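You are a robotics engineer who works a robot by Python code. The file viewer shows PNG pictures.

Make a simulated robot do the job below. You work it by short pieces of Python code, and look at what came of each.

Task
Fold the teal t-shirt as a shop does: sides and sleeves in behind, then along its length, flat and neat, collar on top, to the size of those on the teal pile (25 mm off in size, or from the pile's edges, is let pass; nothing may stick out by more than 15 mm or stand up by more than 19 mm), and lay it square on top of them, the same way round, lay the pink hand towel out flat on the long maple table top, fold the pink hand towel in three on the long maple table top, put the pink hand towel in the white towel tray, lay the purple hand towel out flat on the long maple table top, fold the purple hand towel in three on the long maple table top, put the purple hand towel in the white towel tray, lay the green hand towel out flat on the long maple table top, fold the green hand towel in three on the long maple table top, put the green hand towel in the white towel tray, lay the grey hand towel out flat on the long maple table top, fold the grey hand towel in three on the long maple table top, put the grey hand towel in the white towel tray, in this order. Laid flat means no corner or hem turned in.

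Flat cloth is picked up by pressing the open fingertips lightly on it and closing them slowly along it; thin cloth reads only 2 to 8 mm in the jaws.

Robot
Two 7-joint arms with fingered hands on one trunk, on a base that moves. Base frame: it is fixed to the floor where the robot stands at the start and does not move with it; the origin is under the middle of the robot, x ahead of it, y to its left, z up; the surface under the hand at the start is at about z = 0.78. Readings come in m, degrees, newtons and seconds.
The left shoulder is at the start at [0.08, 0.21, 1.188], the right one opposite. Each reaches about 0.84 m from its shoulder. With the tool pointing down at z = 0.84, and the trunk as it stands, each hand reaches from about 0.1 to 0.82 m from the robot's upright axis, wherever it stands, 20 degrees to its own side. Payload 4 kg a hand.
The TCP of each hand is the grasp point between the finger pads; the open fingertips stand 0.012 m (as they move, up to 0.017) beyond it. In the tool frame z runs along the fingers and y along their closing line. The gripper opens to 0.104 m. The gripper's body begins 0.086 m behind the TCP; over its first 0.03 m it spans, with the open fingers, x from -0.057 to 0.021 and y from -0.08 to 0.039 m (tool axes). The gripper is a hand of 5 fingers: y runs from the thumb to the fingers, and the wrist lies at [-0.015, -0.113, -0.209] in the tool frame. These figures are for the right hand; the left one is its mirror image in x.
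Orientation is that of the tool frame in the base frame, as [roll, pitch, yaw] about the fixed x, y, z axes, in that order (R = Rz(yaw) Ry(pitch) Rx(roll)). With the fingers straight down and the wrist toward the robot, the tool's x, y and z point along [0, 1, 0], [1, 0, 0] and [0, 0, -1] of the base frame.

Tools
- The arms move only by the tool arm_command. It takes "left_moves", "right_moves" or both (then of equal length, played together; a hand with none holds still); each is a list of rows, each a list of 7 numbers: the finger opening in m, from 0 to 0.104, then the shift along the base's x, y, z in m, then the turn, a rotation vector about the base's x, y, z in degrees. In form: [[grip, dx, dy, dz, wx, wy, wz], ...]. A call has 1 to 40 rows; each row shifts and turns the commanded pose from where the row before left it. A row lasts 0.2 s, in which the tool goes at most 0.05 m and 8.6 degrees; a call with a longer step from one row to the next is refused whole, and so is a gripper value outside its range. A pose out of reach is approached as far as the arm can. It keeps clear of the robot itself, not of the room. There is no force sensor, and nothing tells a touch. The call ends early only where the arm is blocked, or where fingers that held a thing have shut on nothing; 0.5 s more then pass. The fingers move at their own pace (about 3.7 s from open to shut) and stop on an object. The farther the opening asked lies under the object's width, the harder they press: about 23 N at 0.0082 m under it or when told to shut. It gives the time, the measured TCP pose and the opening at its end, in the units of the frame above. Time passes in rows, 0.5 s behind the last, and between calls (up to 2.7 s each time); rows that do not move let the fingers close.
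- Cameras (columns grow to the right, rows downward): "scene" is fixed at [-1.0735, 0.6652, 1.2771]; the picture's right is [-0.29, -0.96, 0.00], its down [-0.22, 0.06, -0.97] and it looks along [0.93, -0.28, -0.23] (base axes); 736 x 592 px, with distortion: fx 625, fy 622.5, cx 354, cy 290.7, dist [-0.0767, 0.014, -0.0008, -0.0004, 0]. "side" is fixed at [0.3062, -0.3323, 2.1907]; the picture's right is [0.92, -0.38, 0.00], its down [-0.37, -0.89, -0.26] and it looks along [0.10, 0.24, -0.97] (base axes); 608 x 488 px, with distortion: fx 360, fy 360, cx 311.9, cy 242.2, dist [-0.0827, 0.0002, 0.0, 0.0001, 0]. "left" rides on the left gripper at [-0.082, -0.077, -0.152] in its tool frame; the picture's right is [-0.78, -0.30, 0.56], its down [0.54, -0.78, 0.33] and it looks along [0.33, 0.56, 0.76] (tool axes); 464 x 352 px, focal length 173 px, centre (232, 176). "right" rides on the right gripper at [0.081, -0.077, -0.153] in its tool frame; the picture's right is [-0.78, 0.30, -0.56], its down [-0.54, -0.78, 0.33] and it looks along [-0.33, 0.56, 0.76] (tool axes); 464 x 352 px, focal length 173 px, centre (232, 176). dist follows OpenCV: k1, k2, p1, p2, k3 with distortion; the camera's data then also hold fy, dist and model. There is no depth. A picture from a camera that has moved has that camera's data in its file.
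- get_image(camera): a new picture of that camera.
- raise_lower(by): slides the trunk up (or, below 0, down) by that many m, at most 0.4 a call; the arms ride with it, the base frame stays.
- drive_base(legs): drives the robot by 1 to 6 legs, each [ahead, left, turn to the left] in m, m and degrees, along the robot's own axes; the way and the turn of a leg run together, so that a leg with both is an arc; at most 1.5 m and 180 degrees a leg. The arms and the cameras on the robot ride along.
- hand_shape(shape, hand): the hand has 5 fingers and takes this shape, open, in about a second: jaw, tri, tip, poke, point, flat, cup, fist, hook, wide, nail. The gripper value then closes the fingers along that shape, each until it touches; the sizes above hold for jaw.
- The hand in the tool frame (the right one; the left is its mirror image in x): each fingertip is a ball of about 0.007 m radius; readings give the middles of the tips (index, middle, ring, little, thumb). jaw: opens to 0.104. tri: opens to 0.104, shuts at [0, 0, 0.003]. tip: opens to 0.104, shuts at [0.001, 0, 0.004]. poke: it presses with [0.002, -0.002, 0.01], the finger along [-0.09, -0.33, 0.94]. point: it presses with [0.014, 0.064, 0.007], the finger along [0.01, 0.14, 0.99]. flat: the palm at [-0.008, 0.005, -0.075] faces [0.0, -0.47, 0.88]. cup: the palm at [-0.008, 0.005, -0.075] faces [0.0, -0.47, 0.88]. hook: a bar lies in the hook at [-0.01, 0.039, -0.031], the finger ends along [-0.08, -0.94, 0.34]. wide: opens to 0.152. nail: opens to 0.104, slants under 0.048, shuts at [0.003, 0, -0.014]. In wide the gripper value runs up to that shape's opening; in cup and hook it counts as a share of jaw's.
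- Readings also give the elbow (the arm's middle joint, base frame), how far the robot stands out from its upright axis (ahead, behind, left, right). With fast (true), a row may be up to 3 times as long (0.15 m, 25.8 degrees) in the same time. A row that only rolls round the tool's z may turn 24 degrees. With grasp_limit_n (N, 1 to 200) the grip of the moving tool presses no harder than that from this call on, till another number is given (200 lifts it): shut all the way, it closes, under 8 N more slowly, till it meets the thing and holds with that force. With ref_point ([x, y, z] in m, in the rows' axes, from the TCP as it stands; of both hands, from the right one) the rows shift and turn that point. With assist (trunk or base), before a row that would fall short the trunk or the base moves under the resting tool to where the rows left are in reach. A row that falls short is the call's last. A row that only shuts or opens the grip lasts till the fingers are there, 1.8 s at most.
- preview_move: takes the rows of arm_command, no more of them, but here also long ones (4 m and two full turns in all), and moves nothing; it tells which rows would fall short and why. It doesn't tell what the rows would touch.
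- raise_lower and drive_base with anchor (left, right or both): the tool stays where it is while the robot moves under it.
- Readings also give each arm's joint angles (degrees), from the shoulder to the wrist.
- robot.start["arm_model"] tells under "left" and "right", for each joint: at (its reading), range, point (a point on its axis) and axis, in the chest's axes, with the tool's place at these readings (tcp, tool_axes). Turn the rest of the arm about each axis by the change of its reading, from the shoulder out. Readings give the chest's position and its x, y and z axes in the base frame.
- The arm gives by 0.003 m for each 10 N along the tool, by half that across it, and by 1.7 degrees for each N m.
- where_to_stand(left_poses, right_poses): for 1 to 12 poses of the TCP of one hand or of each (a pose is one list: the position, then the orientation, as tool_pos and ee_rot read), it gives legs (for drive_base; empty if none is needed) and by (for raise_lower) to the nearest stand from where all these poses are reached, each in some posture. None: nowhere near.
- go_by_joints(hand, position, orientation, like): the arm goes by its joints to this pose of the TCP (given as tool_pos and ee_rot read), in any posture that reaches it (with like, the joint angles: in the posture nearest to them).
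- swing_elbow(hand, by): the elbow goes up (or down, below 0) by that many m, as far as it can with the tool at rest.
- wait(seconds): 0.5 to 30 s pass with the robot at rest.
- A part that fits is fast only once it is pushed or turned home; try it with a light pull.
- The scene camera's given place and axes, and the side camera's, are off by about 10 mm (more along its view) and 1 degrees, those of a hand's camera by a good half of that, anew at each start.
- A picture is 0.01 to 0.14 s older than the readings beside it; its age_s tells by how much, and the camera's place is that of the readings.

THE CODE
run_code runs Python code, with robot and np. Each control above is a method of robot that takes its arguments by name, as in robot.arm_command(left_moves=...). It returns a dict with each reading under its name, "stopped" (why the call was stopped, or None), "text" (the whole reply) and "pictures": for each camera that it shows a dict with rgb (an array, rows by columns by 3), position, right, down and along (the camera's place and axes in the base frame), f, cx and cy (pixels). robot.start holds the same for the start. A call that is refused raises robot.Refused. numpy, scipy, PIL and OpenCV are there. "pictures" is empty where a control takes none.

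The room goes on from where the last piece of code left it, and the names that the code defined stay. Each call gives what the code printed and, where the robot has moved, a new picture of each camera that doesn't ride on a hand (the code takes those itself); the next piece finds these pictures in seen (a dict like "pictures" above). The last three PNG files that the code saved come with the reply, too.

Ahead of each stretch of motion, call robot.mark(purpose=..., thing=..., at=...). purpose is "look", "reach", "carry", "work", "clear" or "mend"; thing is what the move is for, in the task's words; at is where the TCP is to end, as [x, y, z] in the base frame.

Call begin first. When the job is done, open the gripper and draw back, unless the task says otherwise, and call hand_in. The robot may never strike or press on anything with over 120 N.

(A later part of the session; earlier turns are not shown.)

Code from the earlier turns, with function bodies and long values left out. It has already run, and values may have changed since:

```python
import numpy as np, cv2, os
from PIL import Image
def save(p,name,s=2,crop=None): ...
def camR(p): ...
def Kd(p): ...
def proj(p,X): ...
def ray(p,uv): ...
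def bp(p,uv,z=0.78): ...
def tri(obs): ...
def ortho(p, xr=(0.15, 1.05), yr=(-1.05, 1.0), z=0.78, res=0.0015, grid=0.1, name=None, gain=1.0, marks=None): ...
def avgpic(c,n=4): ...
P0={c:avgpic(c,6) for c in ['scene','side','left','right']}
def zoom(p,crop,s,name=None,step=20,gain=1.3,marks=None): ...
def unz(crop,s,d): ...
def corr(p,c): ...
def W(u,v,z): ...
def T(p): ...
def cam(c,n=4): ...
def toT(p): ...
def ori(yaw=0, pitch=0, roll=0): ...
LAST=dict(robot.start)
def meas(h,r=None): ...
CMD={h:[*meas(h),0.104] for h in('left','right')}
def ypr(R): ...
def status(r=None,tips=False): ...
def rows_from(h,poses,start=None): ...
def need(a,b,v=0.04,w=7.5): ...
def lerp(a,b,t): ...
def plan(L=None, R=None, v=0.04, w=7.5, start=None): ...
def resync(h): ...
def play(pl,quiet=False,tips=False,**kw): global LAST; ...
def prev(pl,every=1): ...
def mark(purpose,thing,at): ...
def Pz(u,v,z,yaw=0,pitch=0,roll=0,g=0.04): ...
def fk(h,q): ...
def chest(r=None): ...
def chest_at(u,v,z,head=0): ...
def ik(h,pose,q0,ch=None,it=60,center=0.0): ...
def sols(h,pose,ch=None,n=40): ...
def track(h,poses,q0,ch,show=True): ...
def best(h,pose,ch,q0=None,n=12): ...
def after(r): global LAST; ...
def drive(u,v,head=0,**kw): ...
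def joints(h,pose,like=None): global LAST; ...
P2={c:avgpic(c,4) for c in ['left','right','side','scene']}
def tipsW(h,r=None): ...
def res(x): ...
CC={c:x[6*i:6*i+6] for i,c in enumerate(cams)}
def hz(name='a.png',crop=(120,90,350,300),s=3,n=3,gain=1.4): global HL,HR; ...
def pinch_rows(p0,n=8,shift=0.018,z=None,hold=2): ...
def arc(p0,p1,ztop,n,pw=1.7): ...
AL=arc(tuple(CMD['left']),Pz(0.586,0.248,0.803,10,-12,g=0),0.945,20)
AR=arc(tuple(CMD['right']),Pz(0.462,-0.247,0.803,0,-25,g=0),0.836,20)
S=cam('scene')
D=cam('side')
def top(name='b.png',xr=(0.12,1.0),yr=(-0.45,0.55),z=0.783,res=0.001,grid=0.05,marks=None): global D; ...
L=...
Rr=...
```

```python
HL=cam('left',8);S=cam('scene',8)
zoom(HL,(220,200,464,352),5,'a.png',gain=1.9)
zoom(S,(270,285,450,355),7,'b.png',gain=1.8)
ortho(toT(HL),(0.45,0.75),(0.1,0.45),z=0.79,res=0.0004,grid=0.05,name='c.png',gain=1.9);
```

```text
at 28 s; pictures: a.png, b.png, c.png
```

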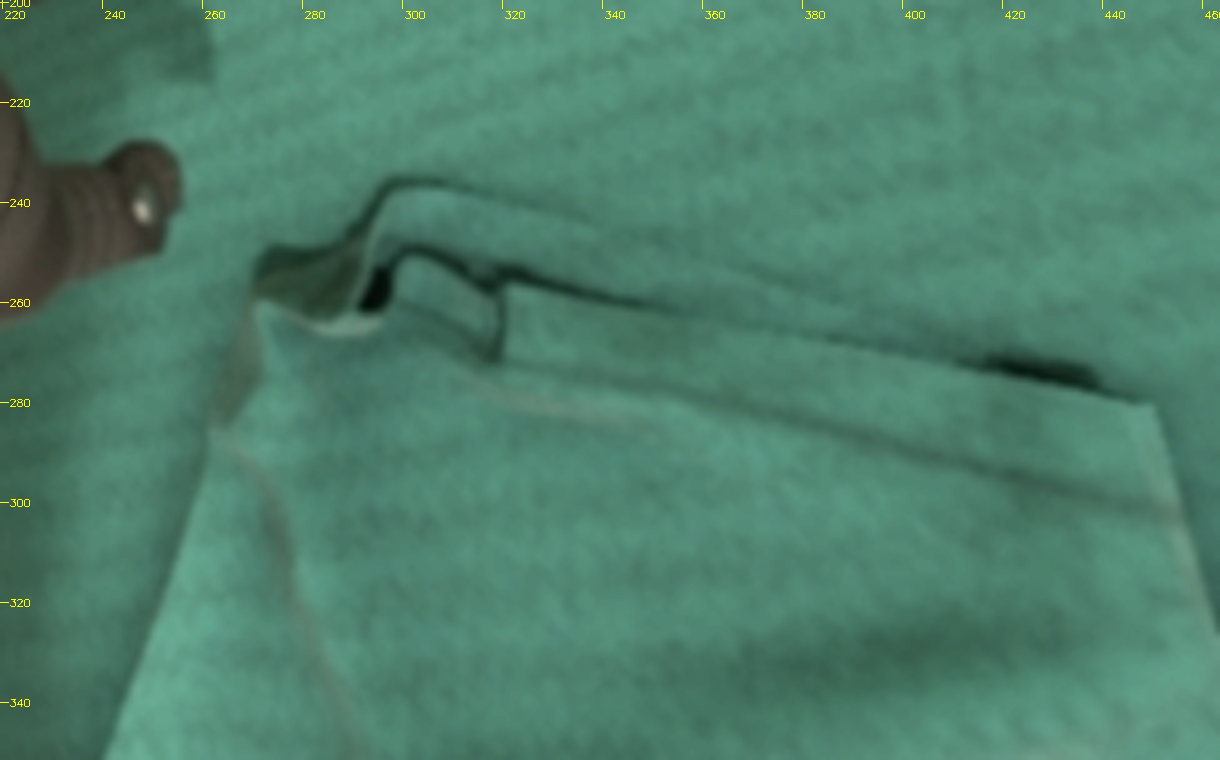

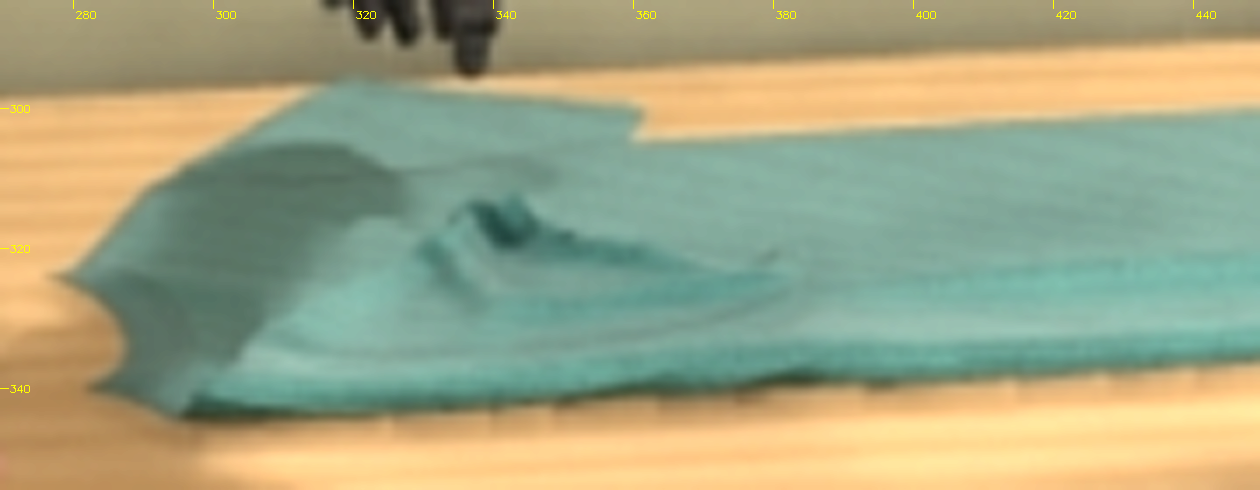

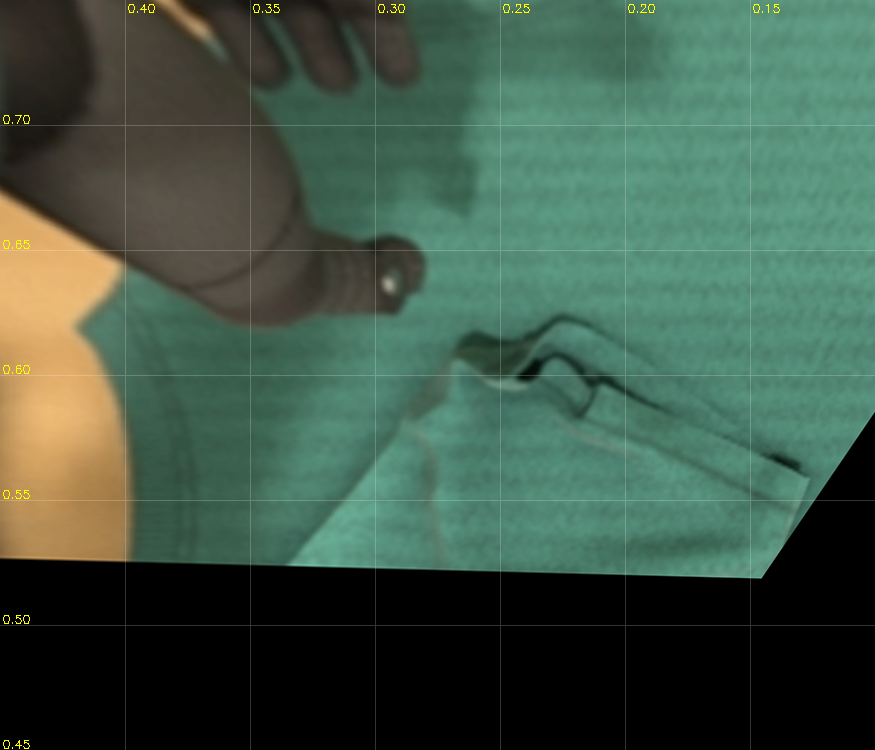

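```python
mark('mend','teal t-shirt, smooth the near cuff',[0.635,0.25,0.80])
L=[Pz(0.565,0.235,0.835,8,-2),Pz(0.54,0.232,0.815,8,-3),Pz(0.543,0.232,0.7995,8,-3),Pz(0.635,0.246,0.7985,8,-3),Pz(0.635,0.246,0.82,8,0),Pz(0.615,0.248,0.87,8,2)]
r=play(plan(L,v=[0.035,0.02,0.008,0.012,0.02,0.03]))
HL=cam('left',8);S=cam('scene',8)
zoom(HL,(200,160,464,330),4,'a.png',gain=1.9)
zoom(S,(270,285,450,355),7,'b.png',gain=1.8);
```

```text
left pos [0.6155 0.2478 0.8704] err mm [ 0.5 -0.2  0.4] ypr [ 7.9  2.  -0.1] w 0.0395 q [28, 85, -108, 50, 70, -41, 46] elb [0.23 0.37 1.17]
right pos [ 0.5281 -0.2478  0.8697] err mm [-1.9 -0.8 -0.3] ypr [ 0.1 -0.1 -0.1] w 0.0388 q [-25, 52, 58, 75, -23, -73, -33] elb [ 0.18 -0.1   0.99]
t 32.1 base [-0.1014, 0.01, -3.4] chest z 1.1882 stopped None
at 32 s; pictures: scene, side, a.png, b.png
```

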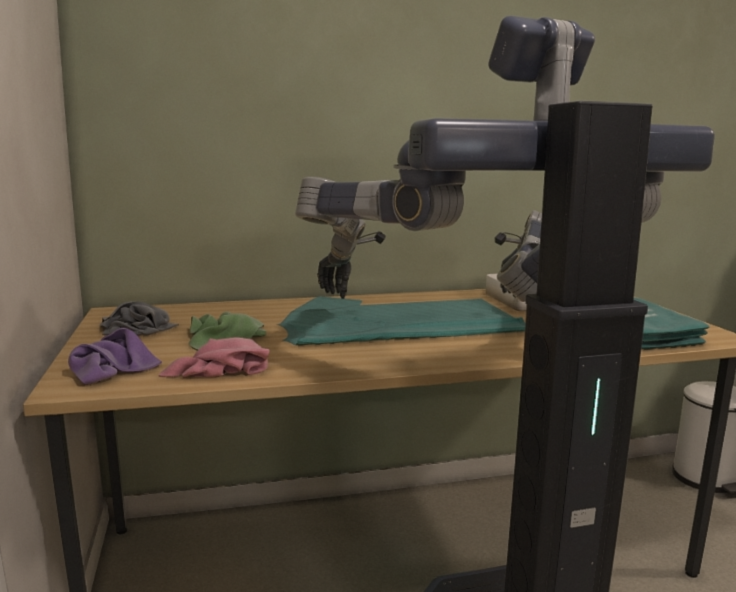

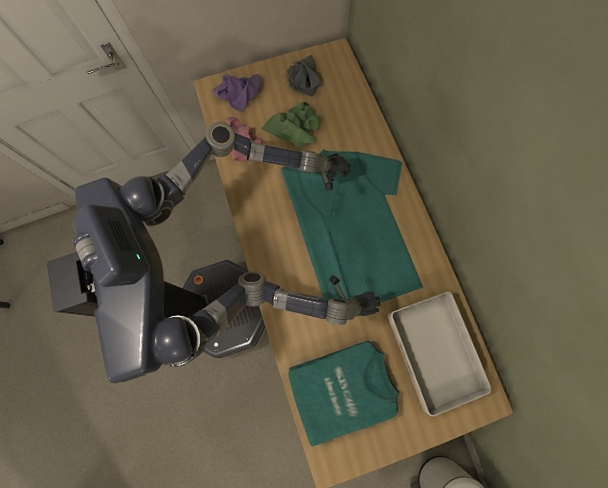

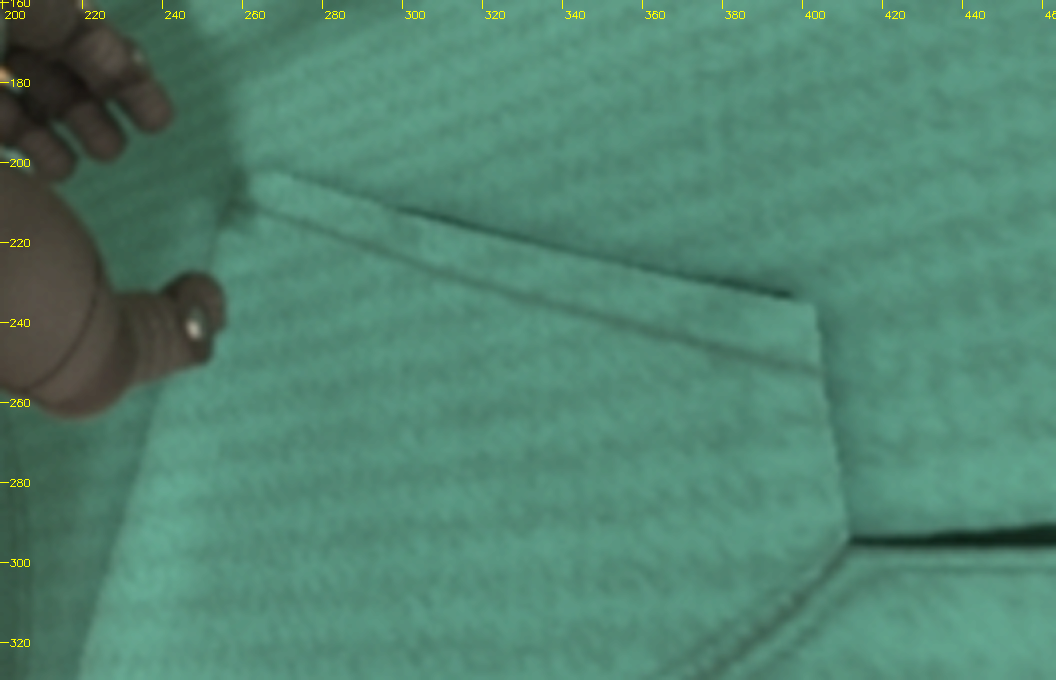

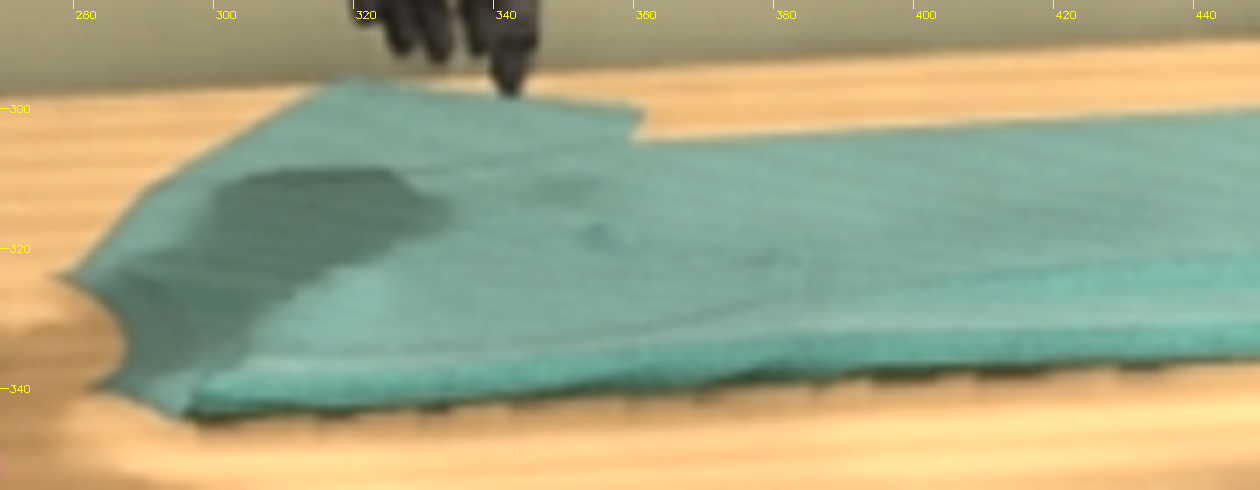

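```python
L=[Pz(0.881,0.249,0.82,10,1.5),Pz(0.881,0.249,0.79,10,1.5),Pz(0.69,0.245,0.945,0,10),Pz(0.516,0.245,0.805,-10,20),Pz(0.42,0.255,0.80,-10,-3),Pz(0.44,0.255,0.87,-10,-3)]
Rr=[Pz(0.7615,-0.243,0.82),Pz(0.7615,-0.243,0.79),Pz(0.685,-0.243,0.84,0,12),Pz(0.63,-0.243,0.80,0,25),Pz(0.55,-0.243,0.80)]
for ch in (chest_at(0.14,0,1.188),chest_at(0.13,0,1.12),chest_at(0.12,0,1.08)):
    print(ch[0]); track('left',L,LAST['left_joint angles'],ch); track('right',Rr,LAST['right_joint angles'],ch)
tr=tri([(corr(P2['right'],CC['right']),unz((0,0),2.5,dict(a=(787,138)))['a']),(corr(P0['side'],CC['side']),unz((260,270),5,dict(a=(950,112)))['a'])]);print(T(tr[0]),tr[1])
tr=tri([(corr(P2['right'],CC['right']),unz((0,0),2.5,dict(a=(985,482)))['a']),(corr(P0['side'],CC['side']),unz((260,270),5,dict(a=(858,728)))['a'])]);print(T(tr[0]),tr[1])
```

```text
[0.14  0.    1.188]
    [0.88 0.25 0.82] [ 19  75 -98  30  67 -39  35] elb [0.49 0.32 1.11] m 28 e 0.0
    [0.88 0.25 0.79] [ 17  71 -93  25  64 -36  32] elb [0.48 0.31 1.09] m 23 e 0.0
    [0.69 0.24 0.94] [ 62  82 -97 105  43 -54  57] elb [0.34 0.48 1.15] m 42 e 0.0
    [0.52 0.24 0.8 ] [  98   70 -145  119  -36  -30   95] elb [0.17 0.49 1.1 ] m 2 e 0.0
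    [0.42 0.26 0.8 ] [  95   83 -146  130    2  -38   72] elb [0.18 0.5  1.17] m 1 e 0.0
    [0.44 0.26 0.87] [  92   96 -132  137   24  -38   68] elb [0.19 0.5  1.23] m 10 e 0.0
    [ 0.76 -0.24  0.82] [-27  46  61  72 -21 -66 -33] elb [ 0.4  -0.1   0.97] m 49 e 0.0
    [ 0.76 -0.24  0.79] [-27  44  61  69 -19 -61 -33] elb [ 0.39 -0.1   0.97] m 54 e 0.0
    [ 0.68 -0.24  0.84] [-46  26  71  99  -1 -65 -33] elb [ 0.29 -0.11  0.92] m 48 e 0.0
    [ 0.63 -0.24  0.8 ] [-54 -19  51 105   5 -31  11] elb [ 0.14 -0.29  0.91] m 42 e 0.0
    [ 0.55 -0.24  0.8 ] [-59 -16  61 116  12 -70   4] elb [ 0.16 -0.28  0.9 ] m 31 e 0.0
[0.13 0.   1.12]
    [0.88 0.25 0.82] [ 21  82 -97  34  71 -45  33] elb [0.48 0.33 1.08] m 32 e 0.0
    [0.88 0.25 0.79] [ 19  77 -93  30  66 -43  32] elb [0.48 0.32 1.06] m 28 e 0.0
    [0.69 0.24 0.94] [ 61  90 -88 104  55 -59  52] elb [0.34 0.48 1.12] m 34 e 0.0
    [0.52 0.24 0.8 ] [ 100   75 -133  129  -12  -31   76] elb [0.14 0.49 1.06] m 7 e 0.0
    [0.42 0.26 0.8 ] [  92   97 -134  139   19  -37   71] elb [0.18 0.5  1.17] m 8 e 0.0
    [0.44 0.26 0.87] [  96  107 -111  142   55  -38   54] elb [0.16 0.49 1.22] m 5 e 0.0
    [ 0.76 -0.24  0.82] [-26  54  58  75 -26 -74 -32] elb [ 0.41 -0.09  0.94] m 41 e 0.0
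    [ 0.76 -0.24  0.79] [-26  52  60  73 -24 -70 -33] elb [ 0.41 -0.1   0.93] m 45 e 0.0
    [ 0.68 -0.24  0.84] [-41  39  67 103 -10 -75 -37] elb [ 0.33 -0.08  0.88] m 40 e 0.0
    [ 0.63 -0.24  0.8 ] [-80  24 108 114  16 -55 -44] elb [ 0.21 -0.08  0.85] m 27 e 0.0
    [ 0.55 -0.24  0.8 ] [-64  25  88 122  -7 -89 -33] elb [ 0.25 -0.09  0.85] m 25 e 0.0
[0.12 0.   1.08]
    [0.88 0.25 0.82] [ 19  86 -96  31  75 -49  30] elb [0.47 0.32 1.06] m 29 e 0.0
    [0.88 0.25 0.79] [ 18  81 -92  29  69 -47  29] elb [0.47 0.32 1.04] m 27 e 0.0
    [0.69 0.24 0.94] [ 59  94 -83 101  62 -63  49] elb [0.33 0.47 1.1 ] m 30 e 0.0
    [0.52 0.24 0.8 ] [  99   78 -123  133    6  -34   64] elb [0.13 0.5  1.03] m 8 e 0.0
    [0.42 0.26 0.8 ] [  95  103 -122  141   39  -38   61] elb [0.16 0.5  1.16] m 6 e 0.0
    [0.44 0.26 0.87] [ 99 101 -93 141  74 -52  40] elb [0.13 0.49 1.14] m 6 e 0.0
    [ 0.76 -0.24  0.82] [-24  60  56  74 -29 -78 -32] elb [ 0.42 -0.09  0.92] m 37 e 0.0
    [ 0.76 -0.24  0.79] [-25  57  58  73 -28 -74 -33] elb [ 0.41 -0.09  0.91] m 41 e 0.0
    [ 0.68 -0.24  0.84] [-38  48  65 103 -16 -80 -40] elb [ 0.36 -0.06  0.87] m 35 e 0.0
    [ 0.63 -0.24  0.8 ] [-67  21  90 117  10 -62 -35] elb [ 0.22 -0.11  0.8 ] m 30 e 0.0
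    [ 0.55 -0.24  0.8 ] [-51  33  75 123 -14 -97 -37] elb [ 0.28 -0.08  0.82] m 18 e 0.0
[ 0.86517057 -0.32654186  0.84377094] [array([0.1, 0.3]), array([-0. , -0.2])]
[ 0.62751616 -0.70882567  0.84439117] [array([-0.1, -0.2]), array([-0.1,  0.1])]
at 32 s; pictures: none, as the robot has not moved
```

```python
mark('reach','teal t-shirt, far sleeve and hem corner',[0.7615,-0.243,0.87])
drive(0.135,0.004)
r=prev(plan(L,Rr))
hz(crop=(120,90,350,300),s=3)
print(np.round(T(bp(HL,[[232,176]],0.782)),3))
Image.fromarray(np.hstack([ortho(toT(HL),(0.7,1.0),(0.1,0.4),z=0.782,res=0.0005,grid=0.05,gain=1.5),ortho(toT(HR),(0.7,1.0),(-0.4,-0.1),z=0.782,res=0.0005,grid=0.05,gain=1.5)])).save('b.png')
```

```text
left pos [0.8563 0.245  0.8701] err mm [0. 0. 0.] ypr [ 7.7  1.9 -0.2] w 0.0395 q [28, 85, -108, 50, 70, -41, 46] elb [0.47 0.37 1.17]
right pos [ 0.7677 -0.2504  0.8699] err mm [0. 0. 0.] ypr [-0.1 -0.1 -0.1] w 0.0388 q [-25, 52, 58, 75, -23, -73, -33] elb [ 0.42 -0.1   0.99]
t 34.7 base [0.1342, -0.0106, -3.6] chest z 1.1882 stopped None
base T [ 0.135 -0.002  0.   ]
Traceback (most recent call last):
  File "code23", line 4, in <module>
    r=prev(plan(L,Rr))
           ~~~~^^^^^^
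  File "code7", line 38, in plan
    tg={h:(way[h][i] if way[h][i] is not None else cur[h]) for h in way}
                        ~~~~~~^^^
IndexError: list index out of range
at 35 s; pictures: scene, side
```

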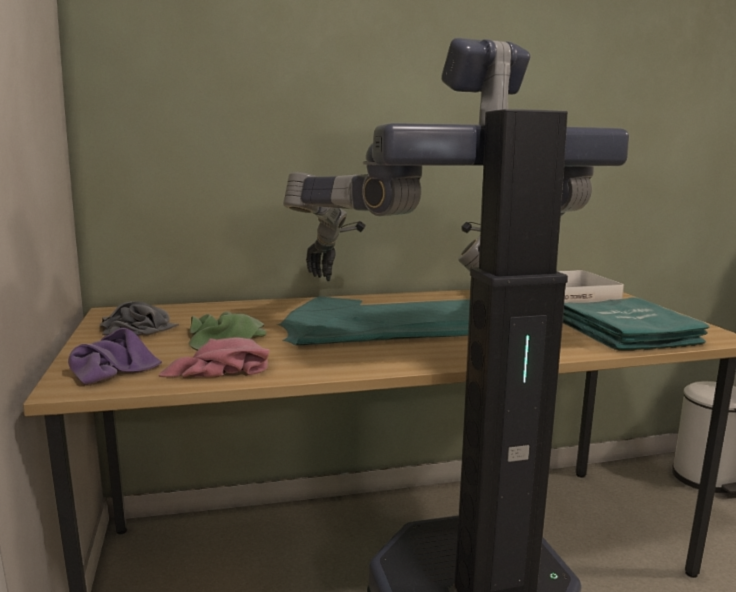

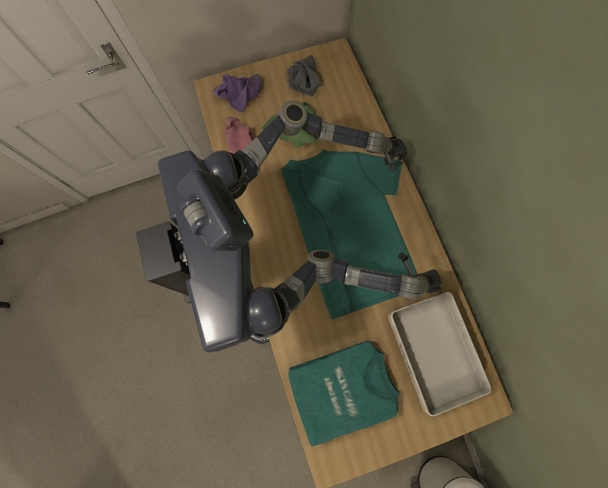

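```python
Rr.append(Pz(0.55,-0.243,0.87))
r=prev(plan(L,Rr))
HL=cam('left');HR=cam('right')
Image.fromarray(np.hstack([ortho(toT(HL),(0.7,1.0),(0.1,0.4),z=0.782,res=0.0005,grid=0.05,gain=1.5),ortho(toT(HR),(0.7,1.0),(-0.4,-0.1),z=0.782,res=0.0005,grid=0.05,gain=1.5)])).save('a.png')
top();
```

```text
22 rows, every 1 : every row is in reach
left fingertips at the last pose, as now bent (base frame): [[0.479, 0.215, 0.865], [0.484, 0.232, 0.865], [0.488, 0.247, 0.869], [0.495, 0.262, 0.88], [0.428, 0.234, 0.868]]
right fingertips at the last pose, as now bent (base frame): [[0.561, -0.273, 0.866], [0.56, -0.29, 0.866], [0.56, -0.306, 0.87], [0.56, -0.322, 0.882], [0.507, -0.275, 0.867]]
at 35 s; pictures: scene, side, a.png, b.png
```

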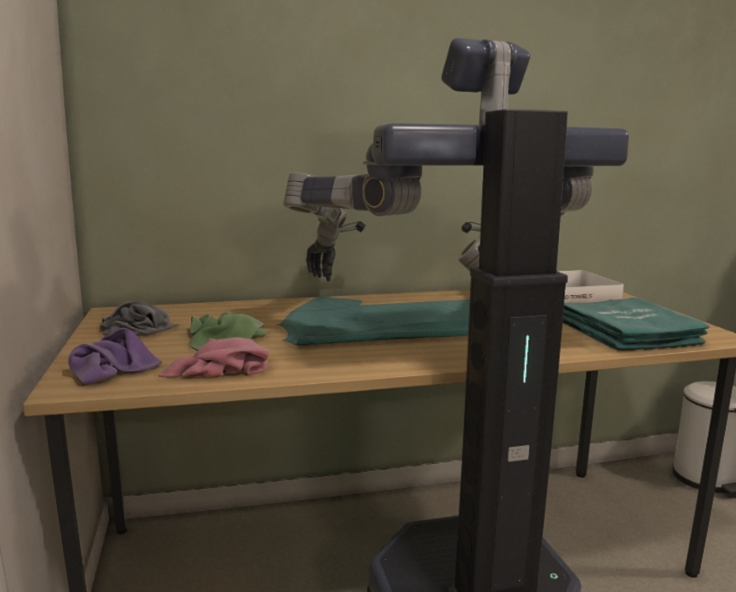

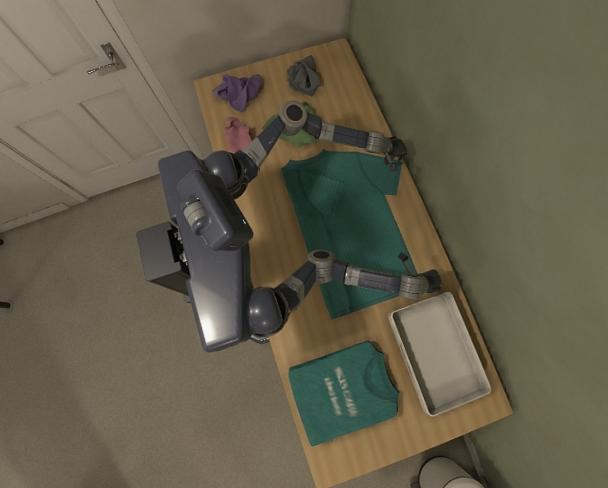

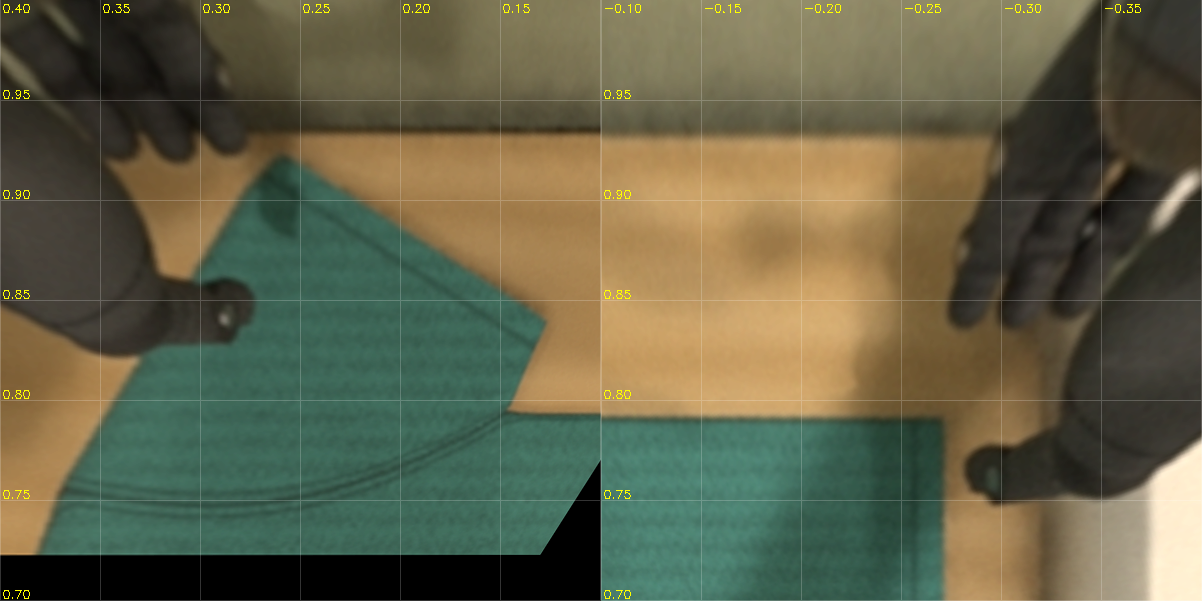

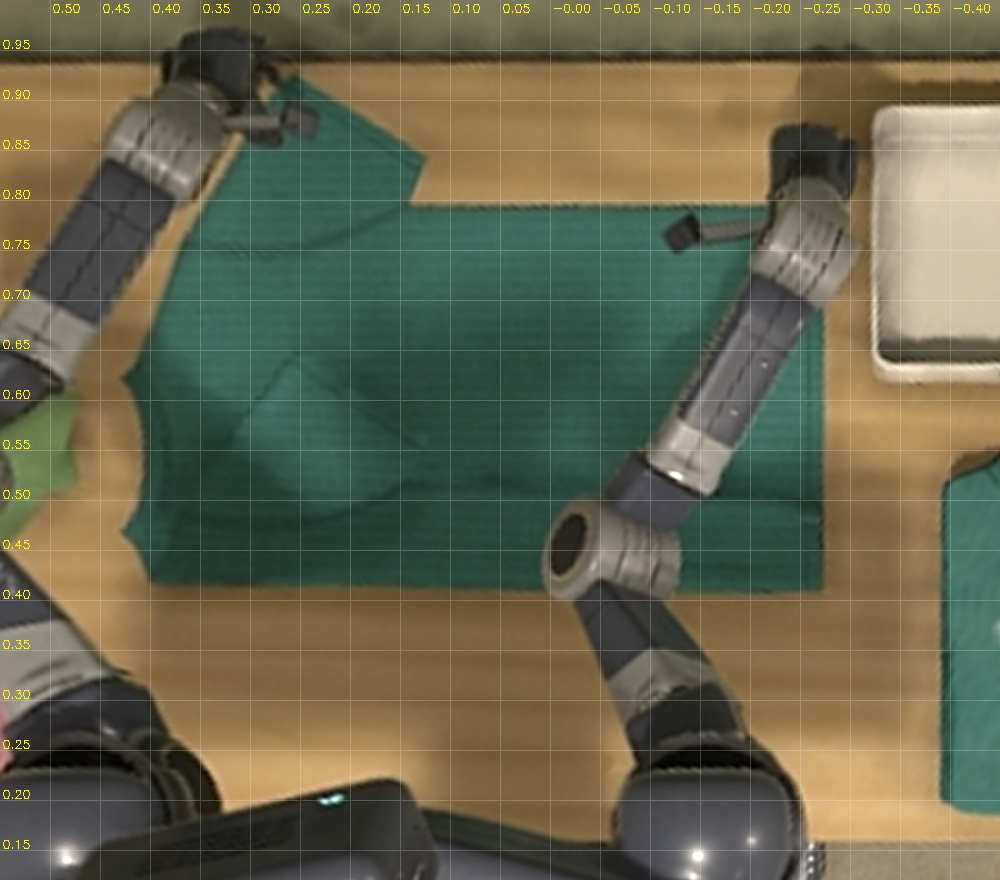

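```python
ZP=0.7905
mark('reach','teal t-shirt, far sleeve and hem corner',[0.733,-0.245,ZP])
a=Pz(0.878,0.249,ZP,10,1.5);b=Pz(0.757,-0.245,ZP,0,1.5)
def up(p,dz,g=None): return (p[0]+np.array([0,0,dz]),p[1],p[2] if g is None else g)
pl=plan([up(a,0.025),up(a,0.006),a,a],[up(b,0.025),up(b,0.006),b,b],v=[0.025,0.012,0.004,0.01])
pl['left']+=pinch_rows(a,shift=-0.022);pl['right']+=pinch_rows(b,shift=-0.022)
r=play(pl,tips=True)
hz()
```

```text
left pos [0.8569 0.2458 0.7928] err mm [0.6 0.6 2.3] ypr [10.   1.8 -0.3] w 0.0056 q [23, 76, -111, 40, 66, -34, 49] elb [0.48 0.34 1.12]
   tips [[-0.0052, 0.0123, 0.0044], [0.0124, 0.0082, 0.0031], [0.0271, 0.0059, 0.0019], [0.0431, 0.008, -0.0121], [-0.0021, 0.001, -0.0011]] low z [0.7818 0.7829 0.7839 0.7979 0.7869]
right pos [ 0.7357 -0.2449  0.7932] err mm [0.7 0.1 2.7] ypr [-0.1  1.7  0. ] w 0.0049 q [-31, 39, 63, 78, -14, -63, -34] elb [ 0.36 -0.1   0.95]
   tips [[0.0072, 0.0134, 0.0045], [-0.0107, 0.0088, 0.0038], [-0.0269, 0.0053, -0.0002], [-0.0432, 0.0077, -0.0125], [0.0012, -0.0003, -0.0013]] low z [0.7821 0.7827 0.7866 0.7989 0.7875]
t 38.8 base [0.1342, -0.0106, -3.6] chest z 1.1885 stopped None
at 39 s; pictures: scene, side, a.png
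```

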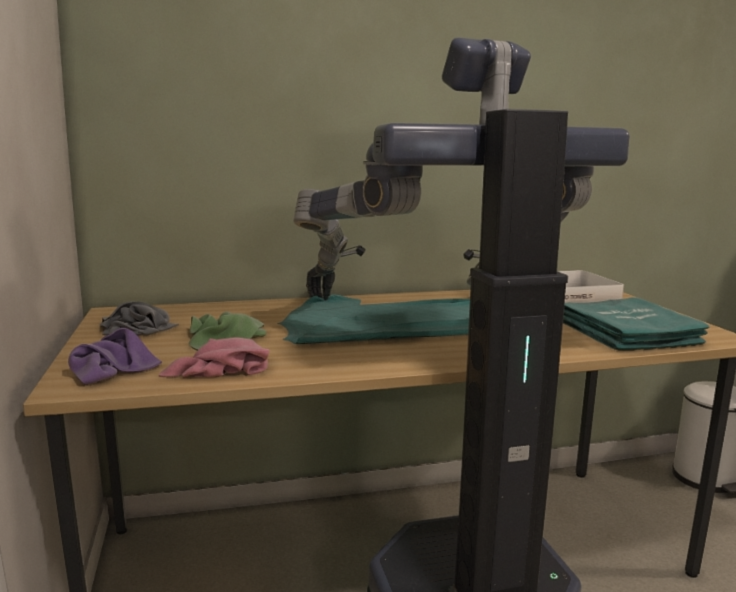

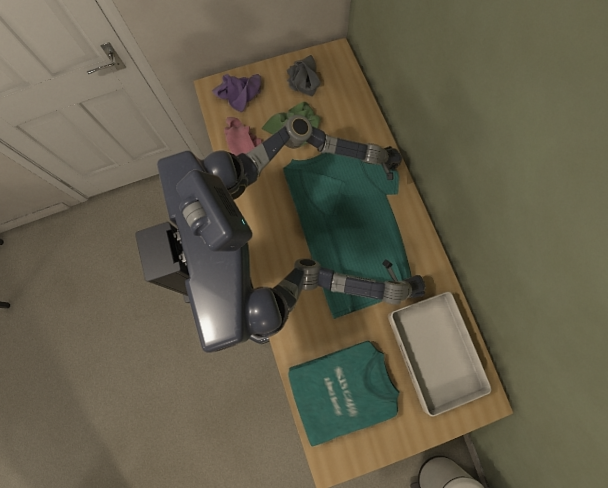

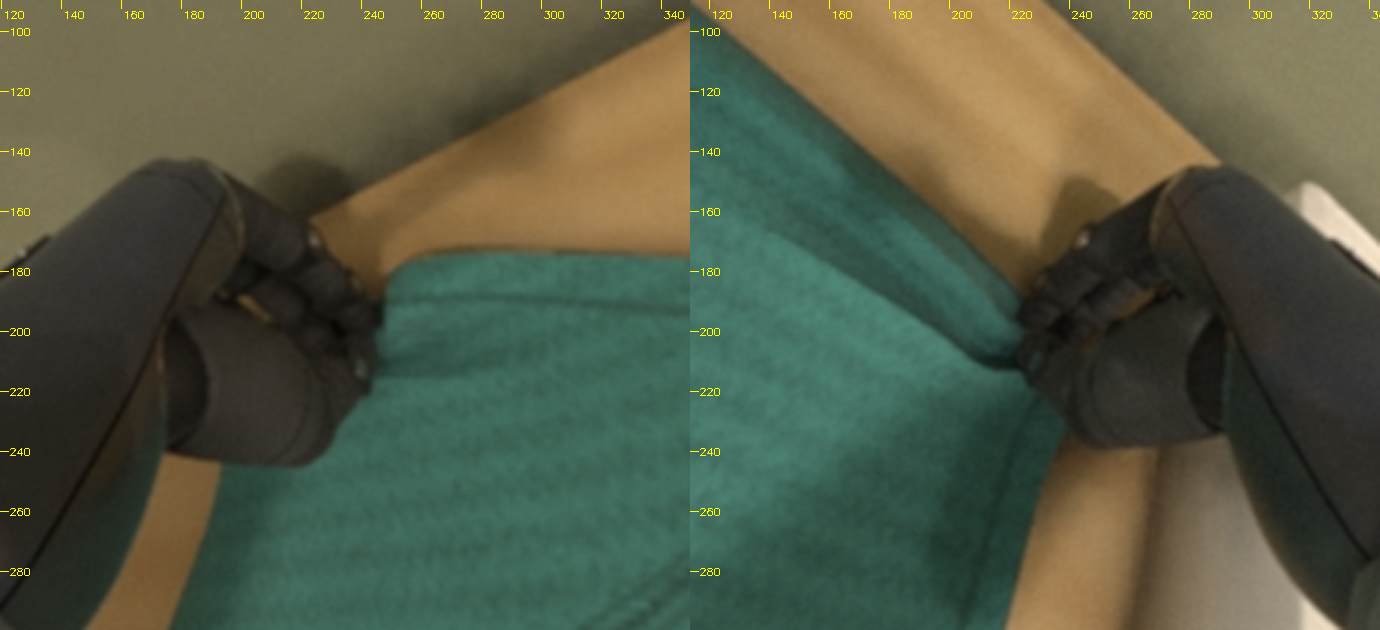

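```python
AL=arc(tuple(CMD['left']),Pz(0.515,0.245,0.806,-10,18,g=0),0.94,20)
AR=arc(tuple(CMD['right']),Pz(0.630,-0.245,0.803,0,25,g=0),0.833,20)
mark('work','teal t-shirt, fold the far side in',AR[-1][0])
r=play({'left':AL[:4],'right':AR[:4]},tips=True)
hz()
```

```text
left pos [0.8164 0.2451 0.8704] err mm [ 0.3 -0.  -0.6] ypr [ 6.   4.7 -0.6] w 0.0049 q [36, 87, -111, 66, 59, -39, 59] elb [0.45 0.4  1.18]
   tips [[-0.0085, 0.0128, 0.0041], [0.0113, 0.0072, 0.0032], [0.0272, 0.0042, 0.0009], [0.0422, 0.0064, -0.0121], [-0.0021, 0.0027, -0.0015]] low z [0.8605 0.8607 0.8626 0.8755 0.8651]
right pos [ 0.7232 -0.2446  0.8126] err mm [0.6 0.4 0.5] ypr [-0.1  6.2 -0.1] w 0.0021 q [-36, 35, 65, 86, -8, -64, -35] elb [ 0.34 -0.1   0.94]
   tips [[0.0055, 0.0123, 0.0059], [-0.0114, 0.0085, 0.0037], [-0.027, 0.0038, 0.0], [-0.0429, 0.0044, -0.0112], [0.0006, 0.0006, -0.0015]] low z [0.8011 0.8029 0.8061 0.8173 0.8072]
t 40.2 base [0.1342, -0.0106, -3.6] chest z 1.1888 stopped None
at 40 s; pictures: scene, side, a.png
```

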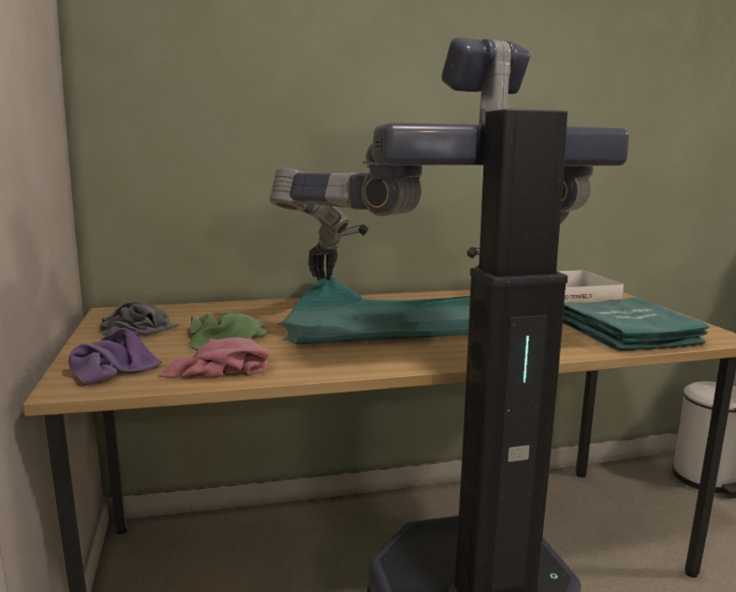

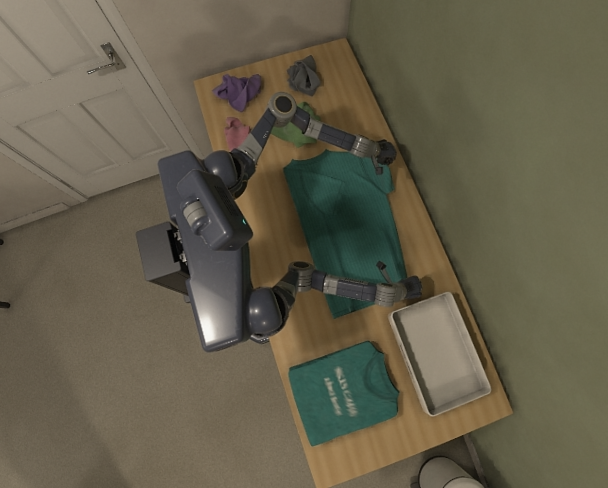

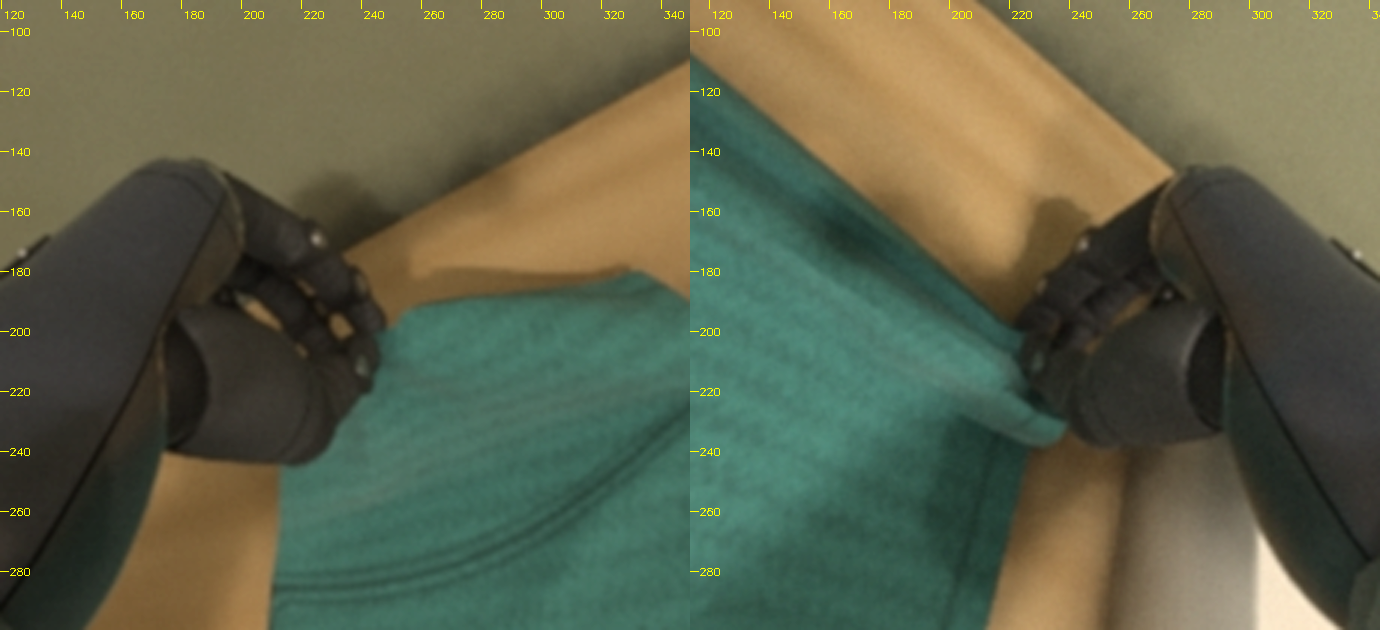

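```python
r=play({'left':AL[4:14],'right':AR[4:14]})
hz(crop=(60,20,420,330),s=2);top();
```

```text
left pos [0.5911 0.2453 0.9109] err mm [0.1 0.3 0.1] ypr [-3.6 13.2 -0.6] w 0.0049 q [76, 88, -116, 124, 20, -45, 79] elb [0.27 0.51 1.18]
right pos [ 0.6545 -0.2447  0.8287] err mm [1.1 0.3 0.8] ypr [-0.2 17.9  0.3] w 0.0021 q [-65, 7, 82, 105, 11, -54, -22] elb [ 0.21 -0.17  0.89]
t 43.2 base [0.1342, -0.0106, -3.6] chest z 1.188 stopped None
at 44 s; pictures: scene, side, a.png, b.png
```

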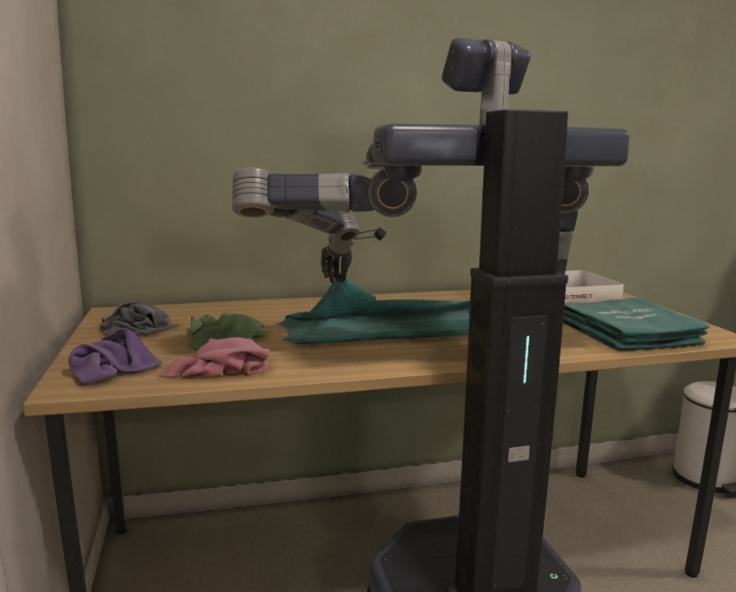

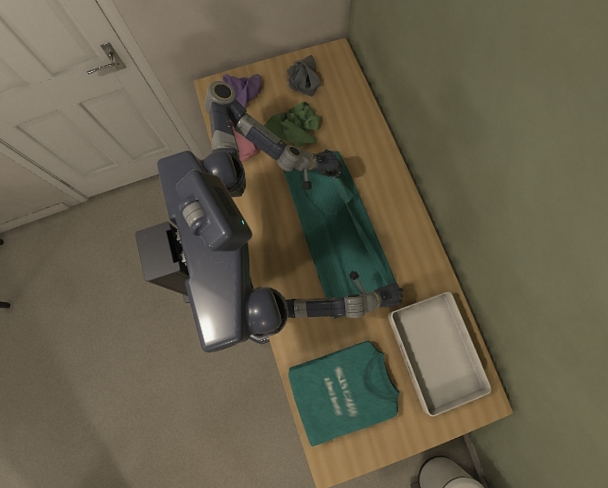

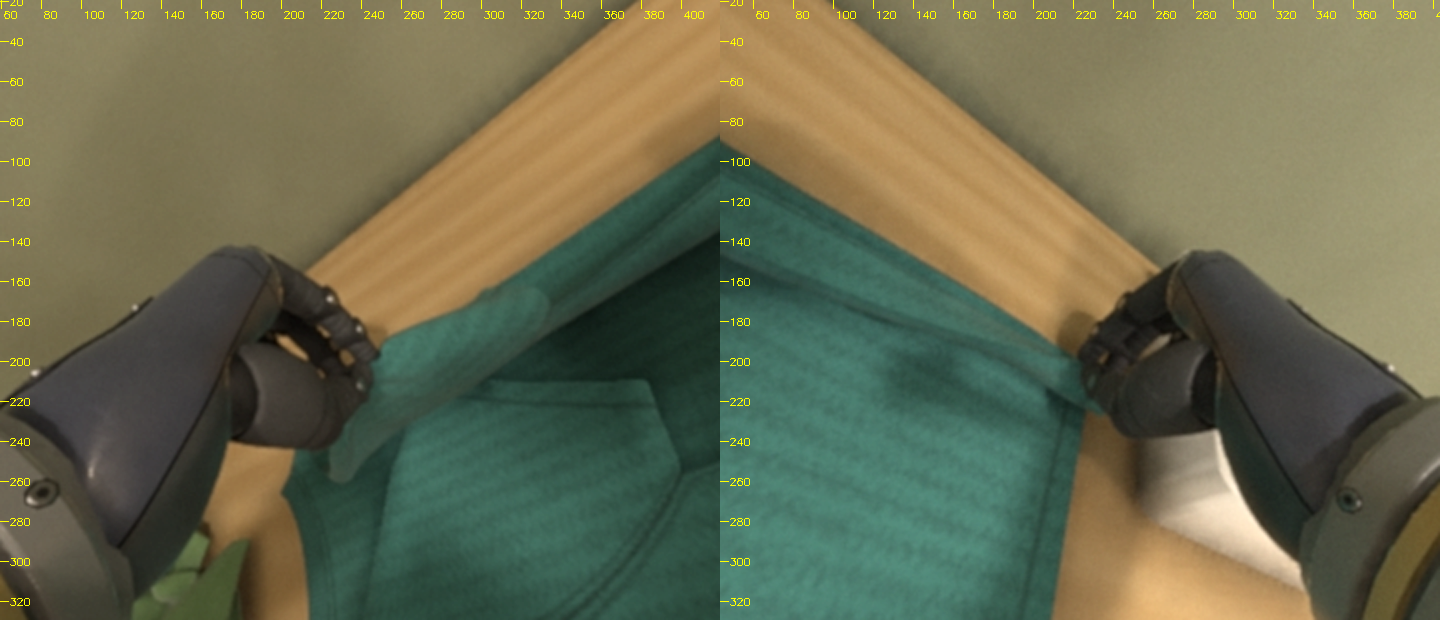

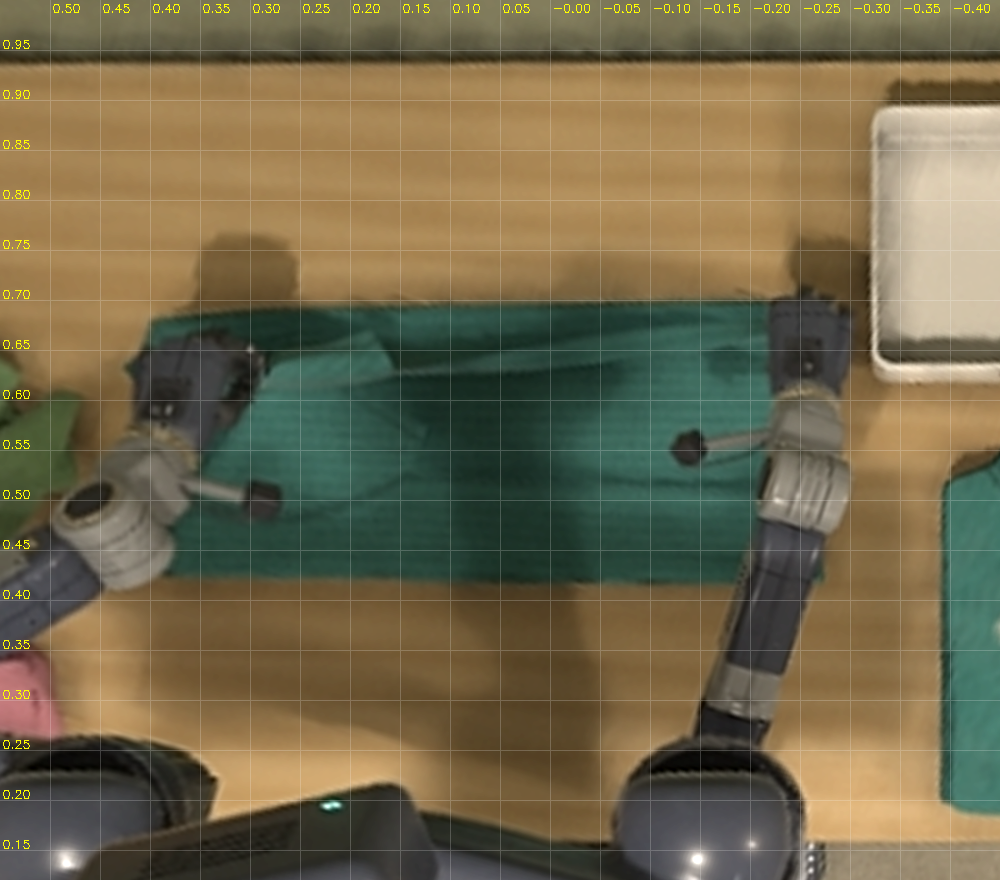

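```python
AL2=[(p+np.array([0.012*(i+1)/6,0,0]),R,g) for i,(p,R,g) in enumerate(AL[14:])]
AR2=[(p+np.array([0.002*(i+1)/6,0,0]),R,g) for i,(p,R,g) in enumerate(AR[14:])]
r=play({'left':AL2,'right':AR2})
hz(crop=(60,20,420,330),s=2,gain=1.7);top();
```

```text
left pos [0.5269 0.2449 0.8062] err mm [-0.1 -0.1  0.2] ypr [-9.5 18.  -0.1] w 0.0049 q [100, 65, -139, 119, -19, -30, 76] elb [0.15 0.48 1.08]
right pos [ 0.632  -0.2451  0.8033] err mm [ 0.  -0.1  0.3] ypr [ 0.3 24.9 -0.1] w 0.0021 q [-59, -20, 56, 105, 7, -32, 11] elb [ 0.14 -0.3   0.91]
t 46.4 base [0.1342, -0.0106, -3.6] chest z 1.188 stopped None
at 46 s; pictures: scene, side, a.png, b.png
```

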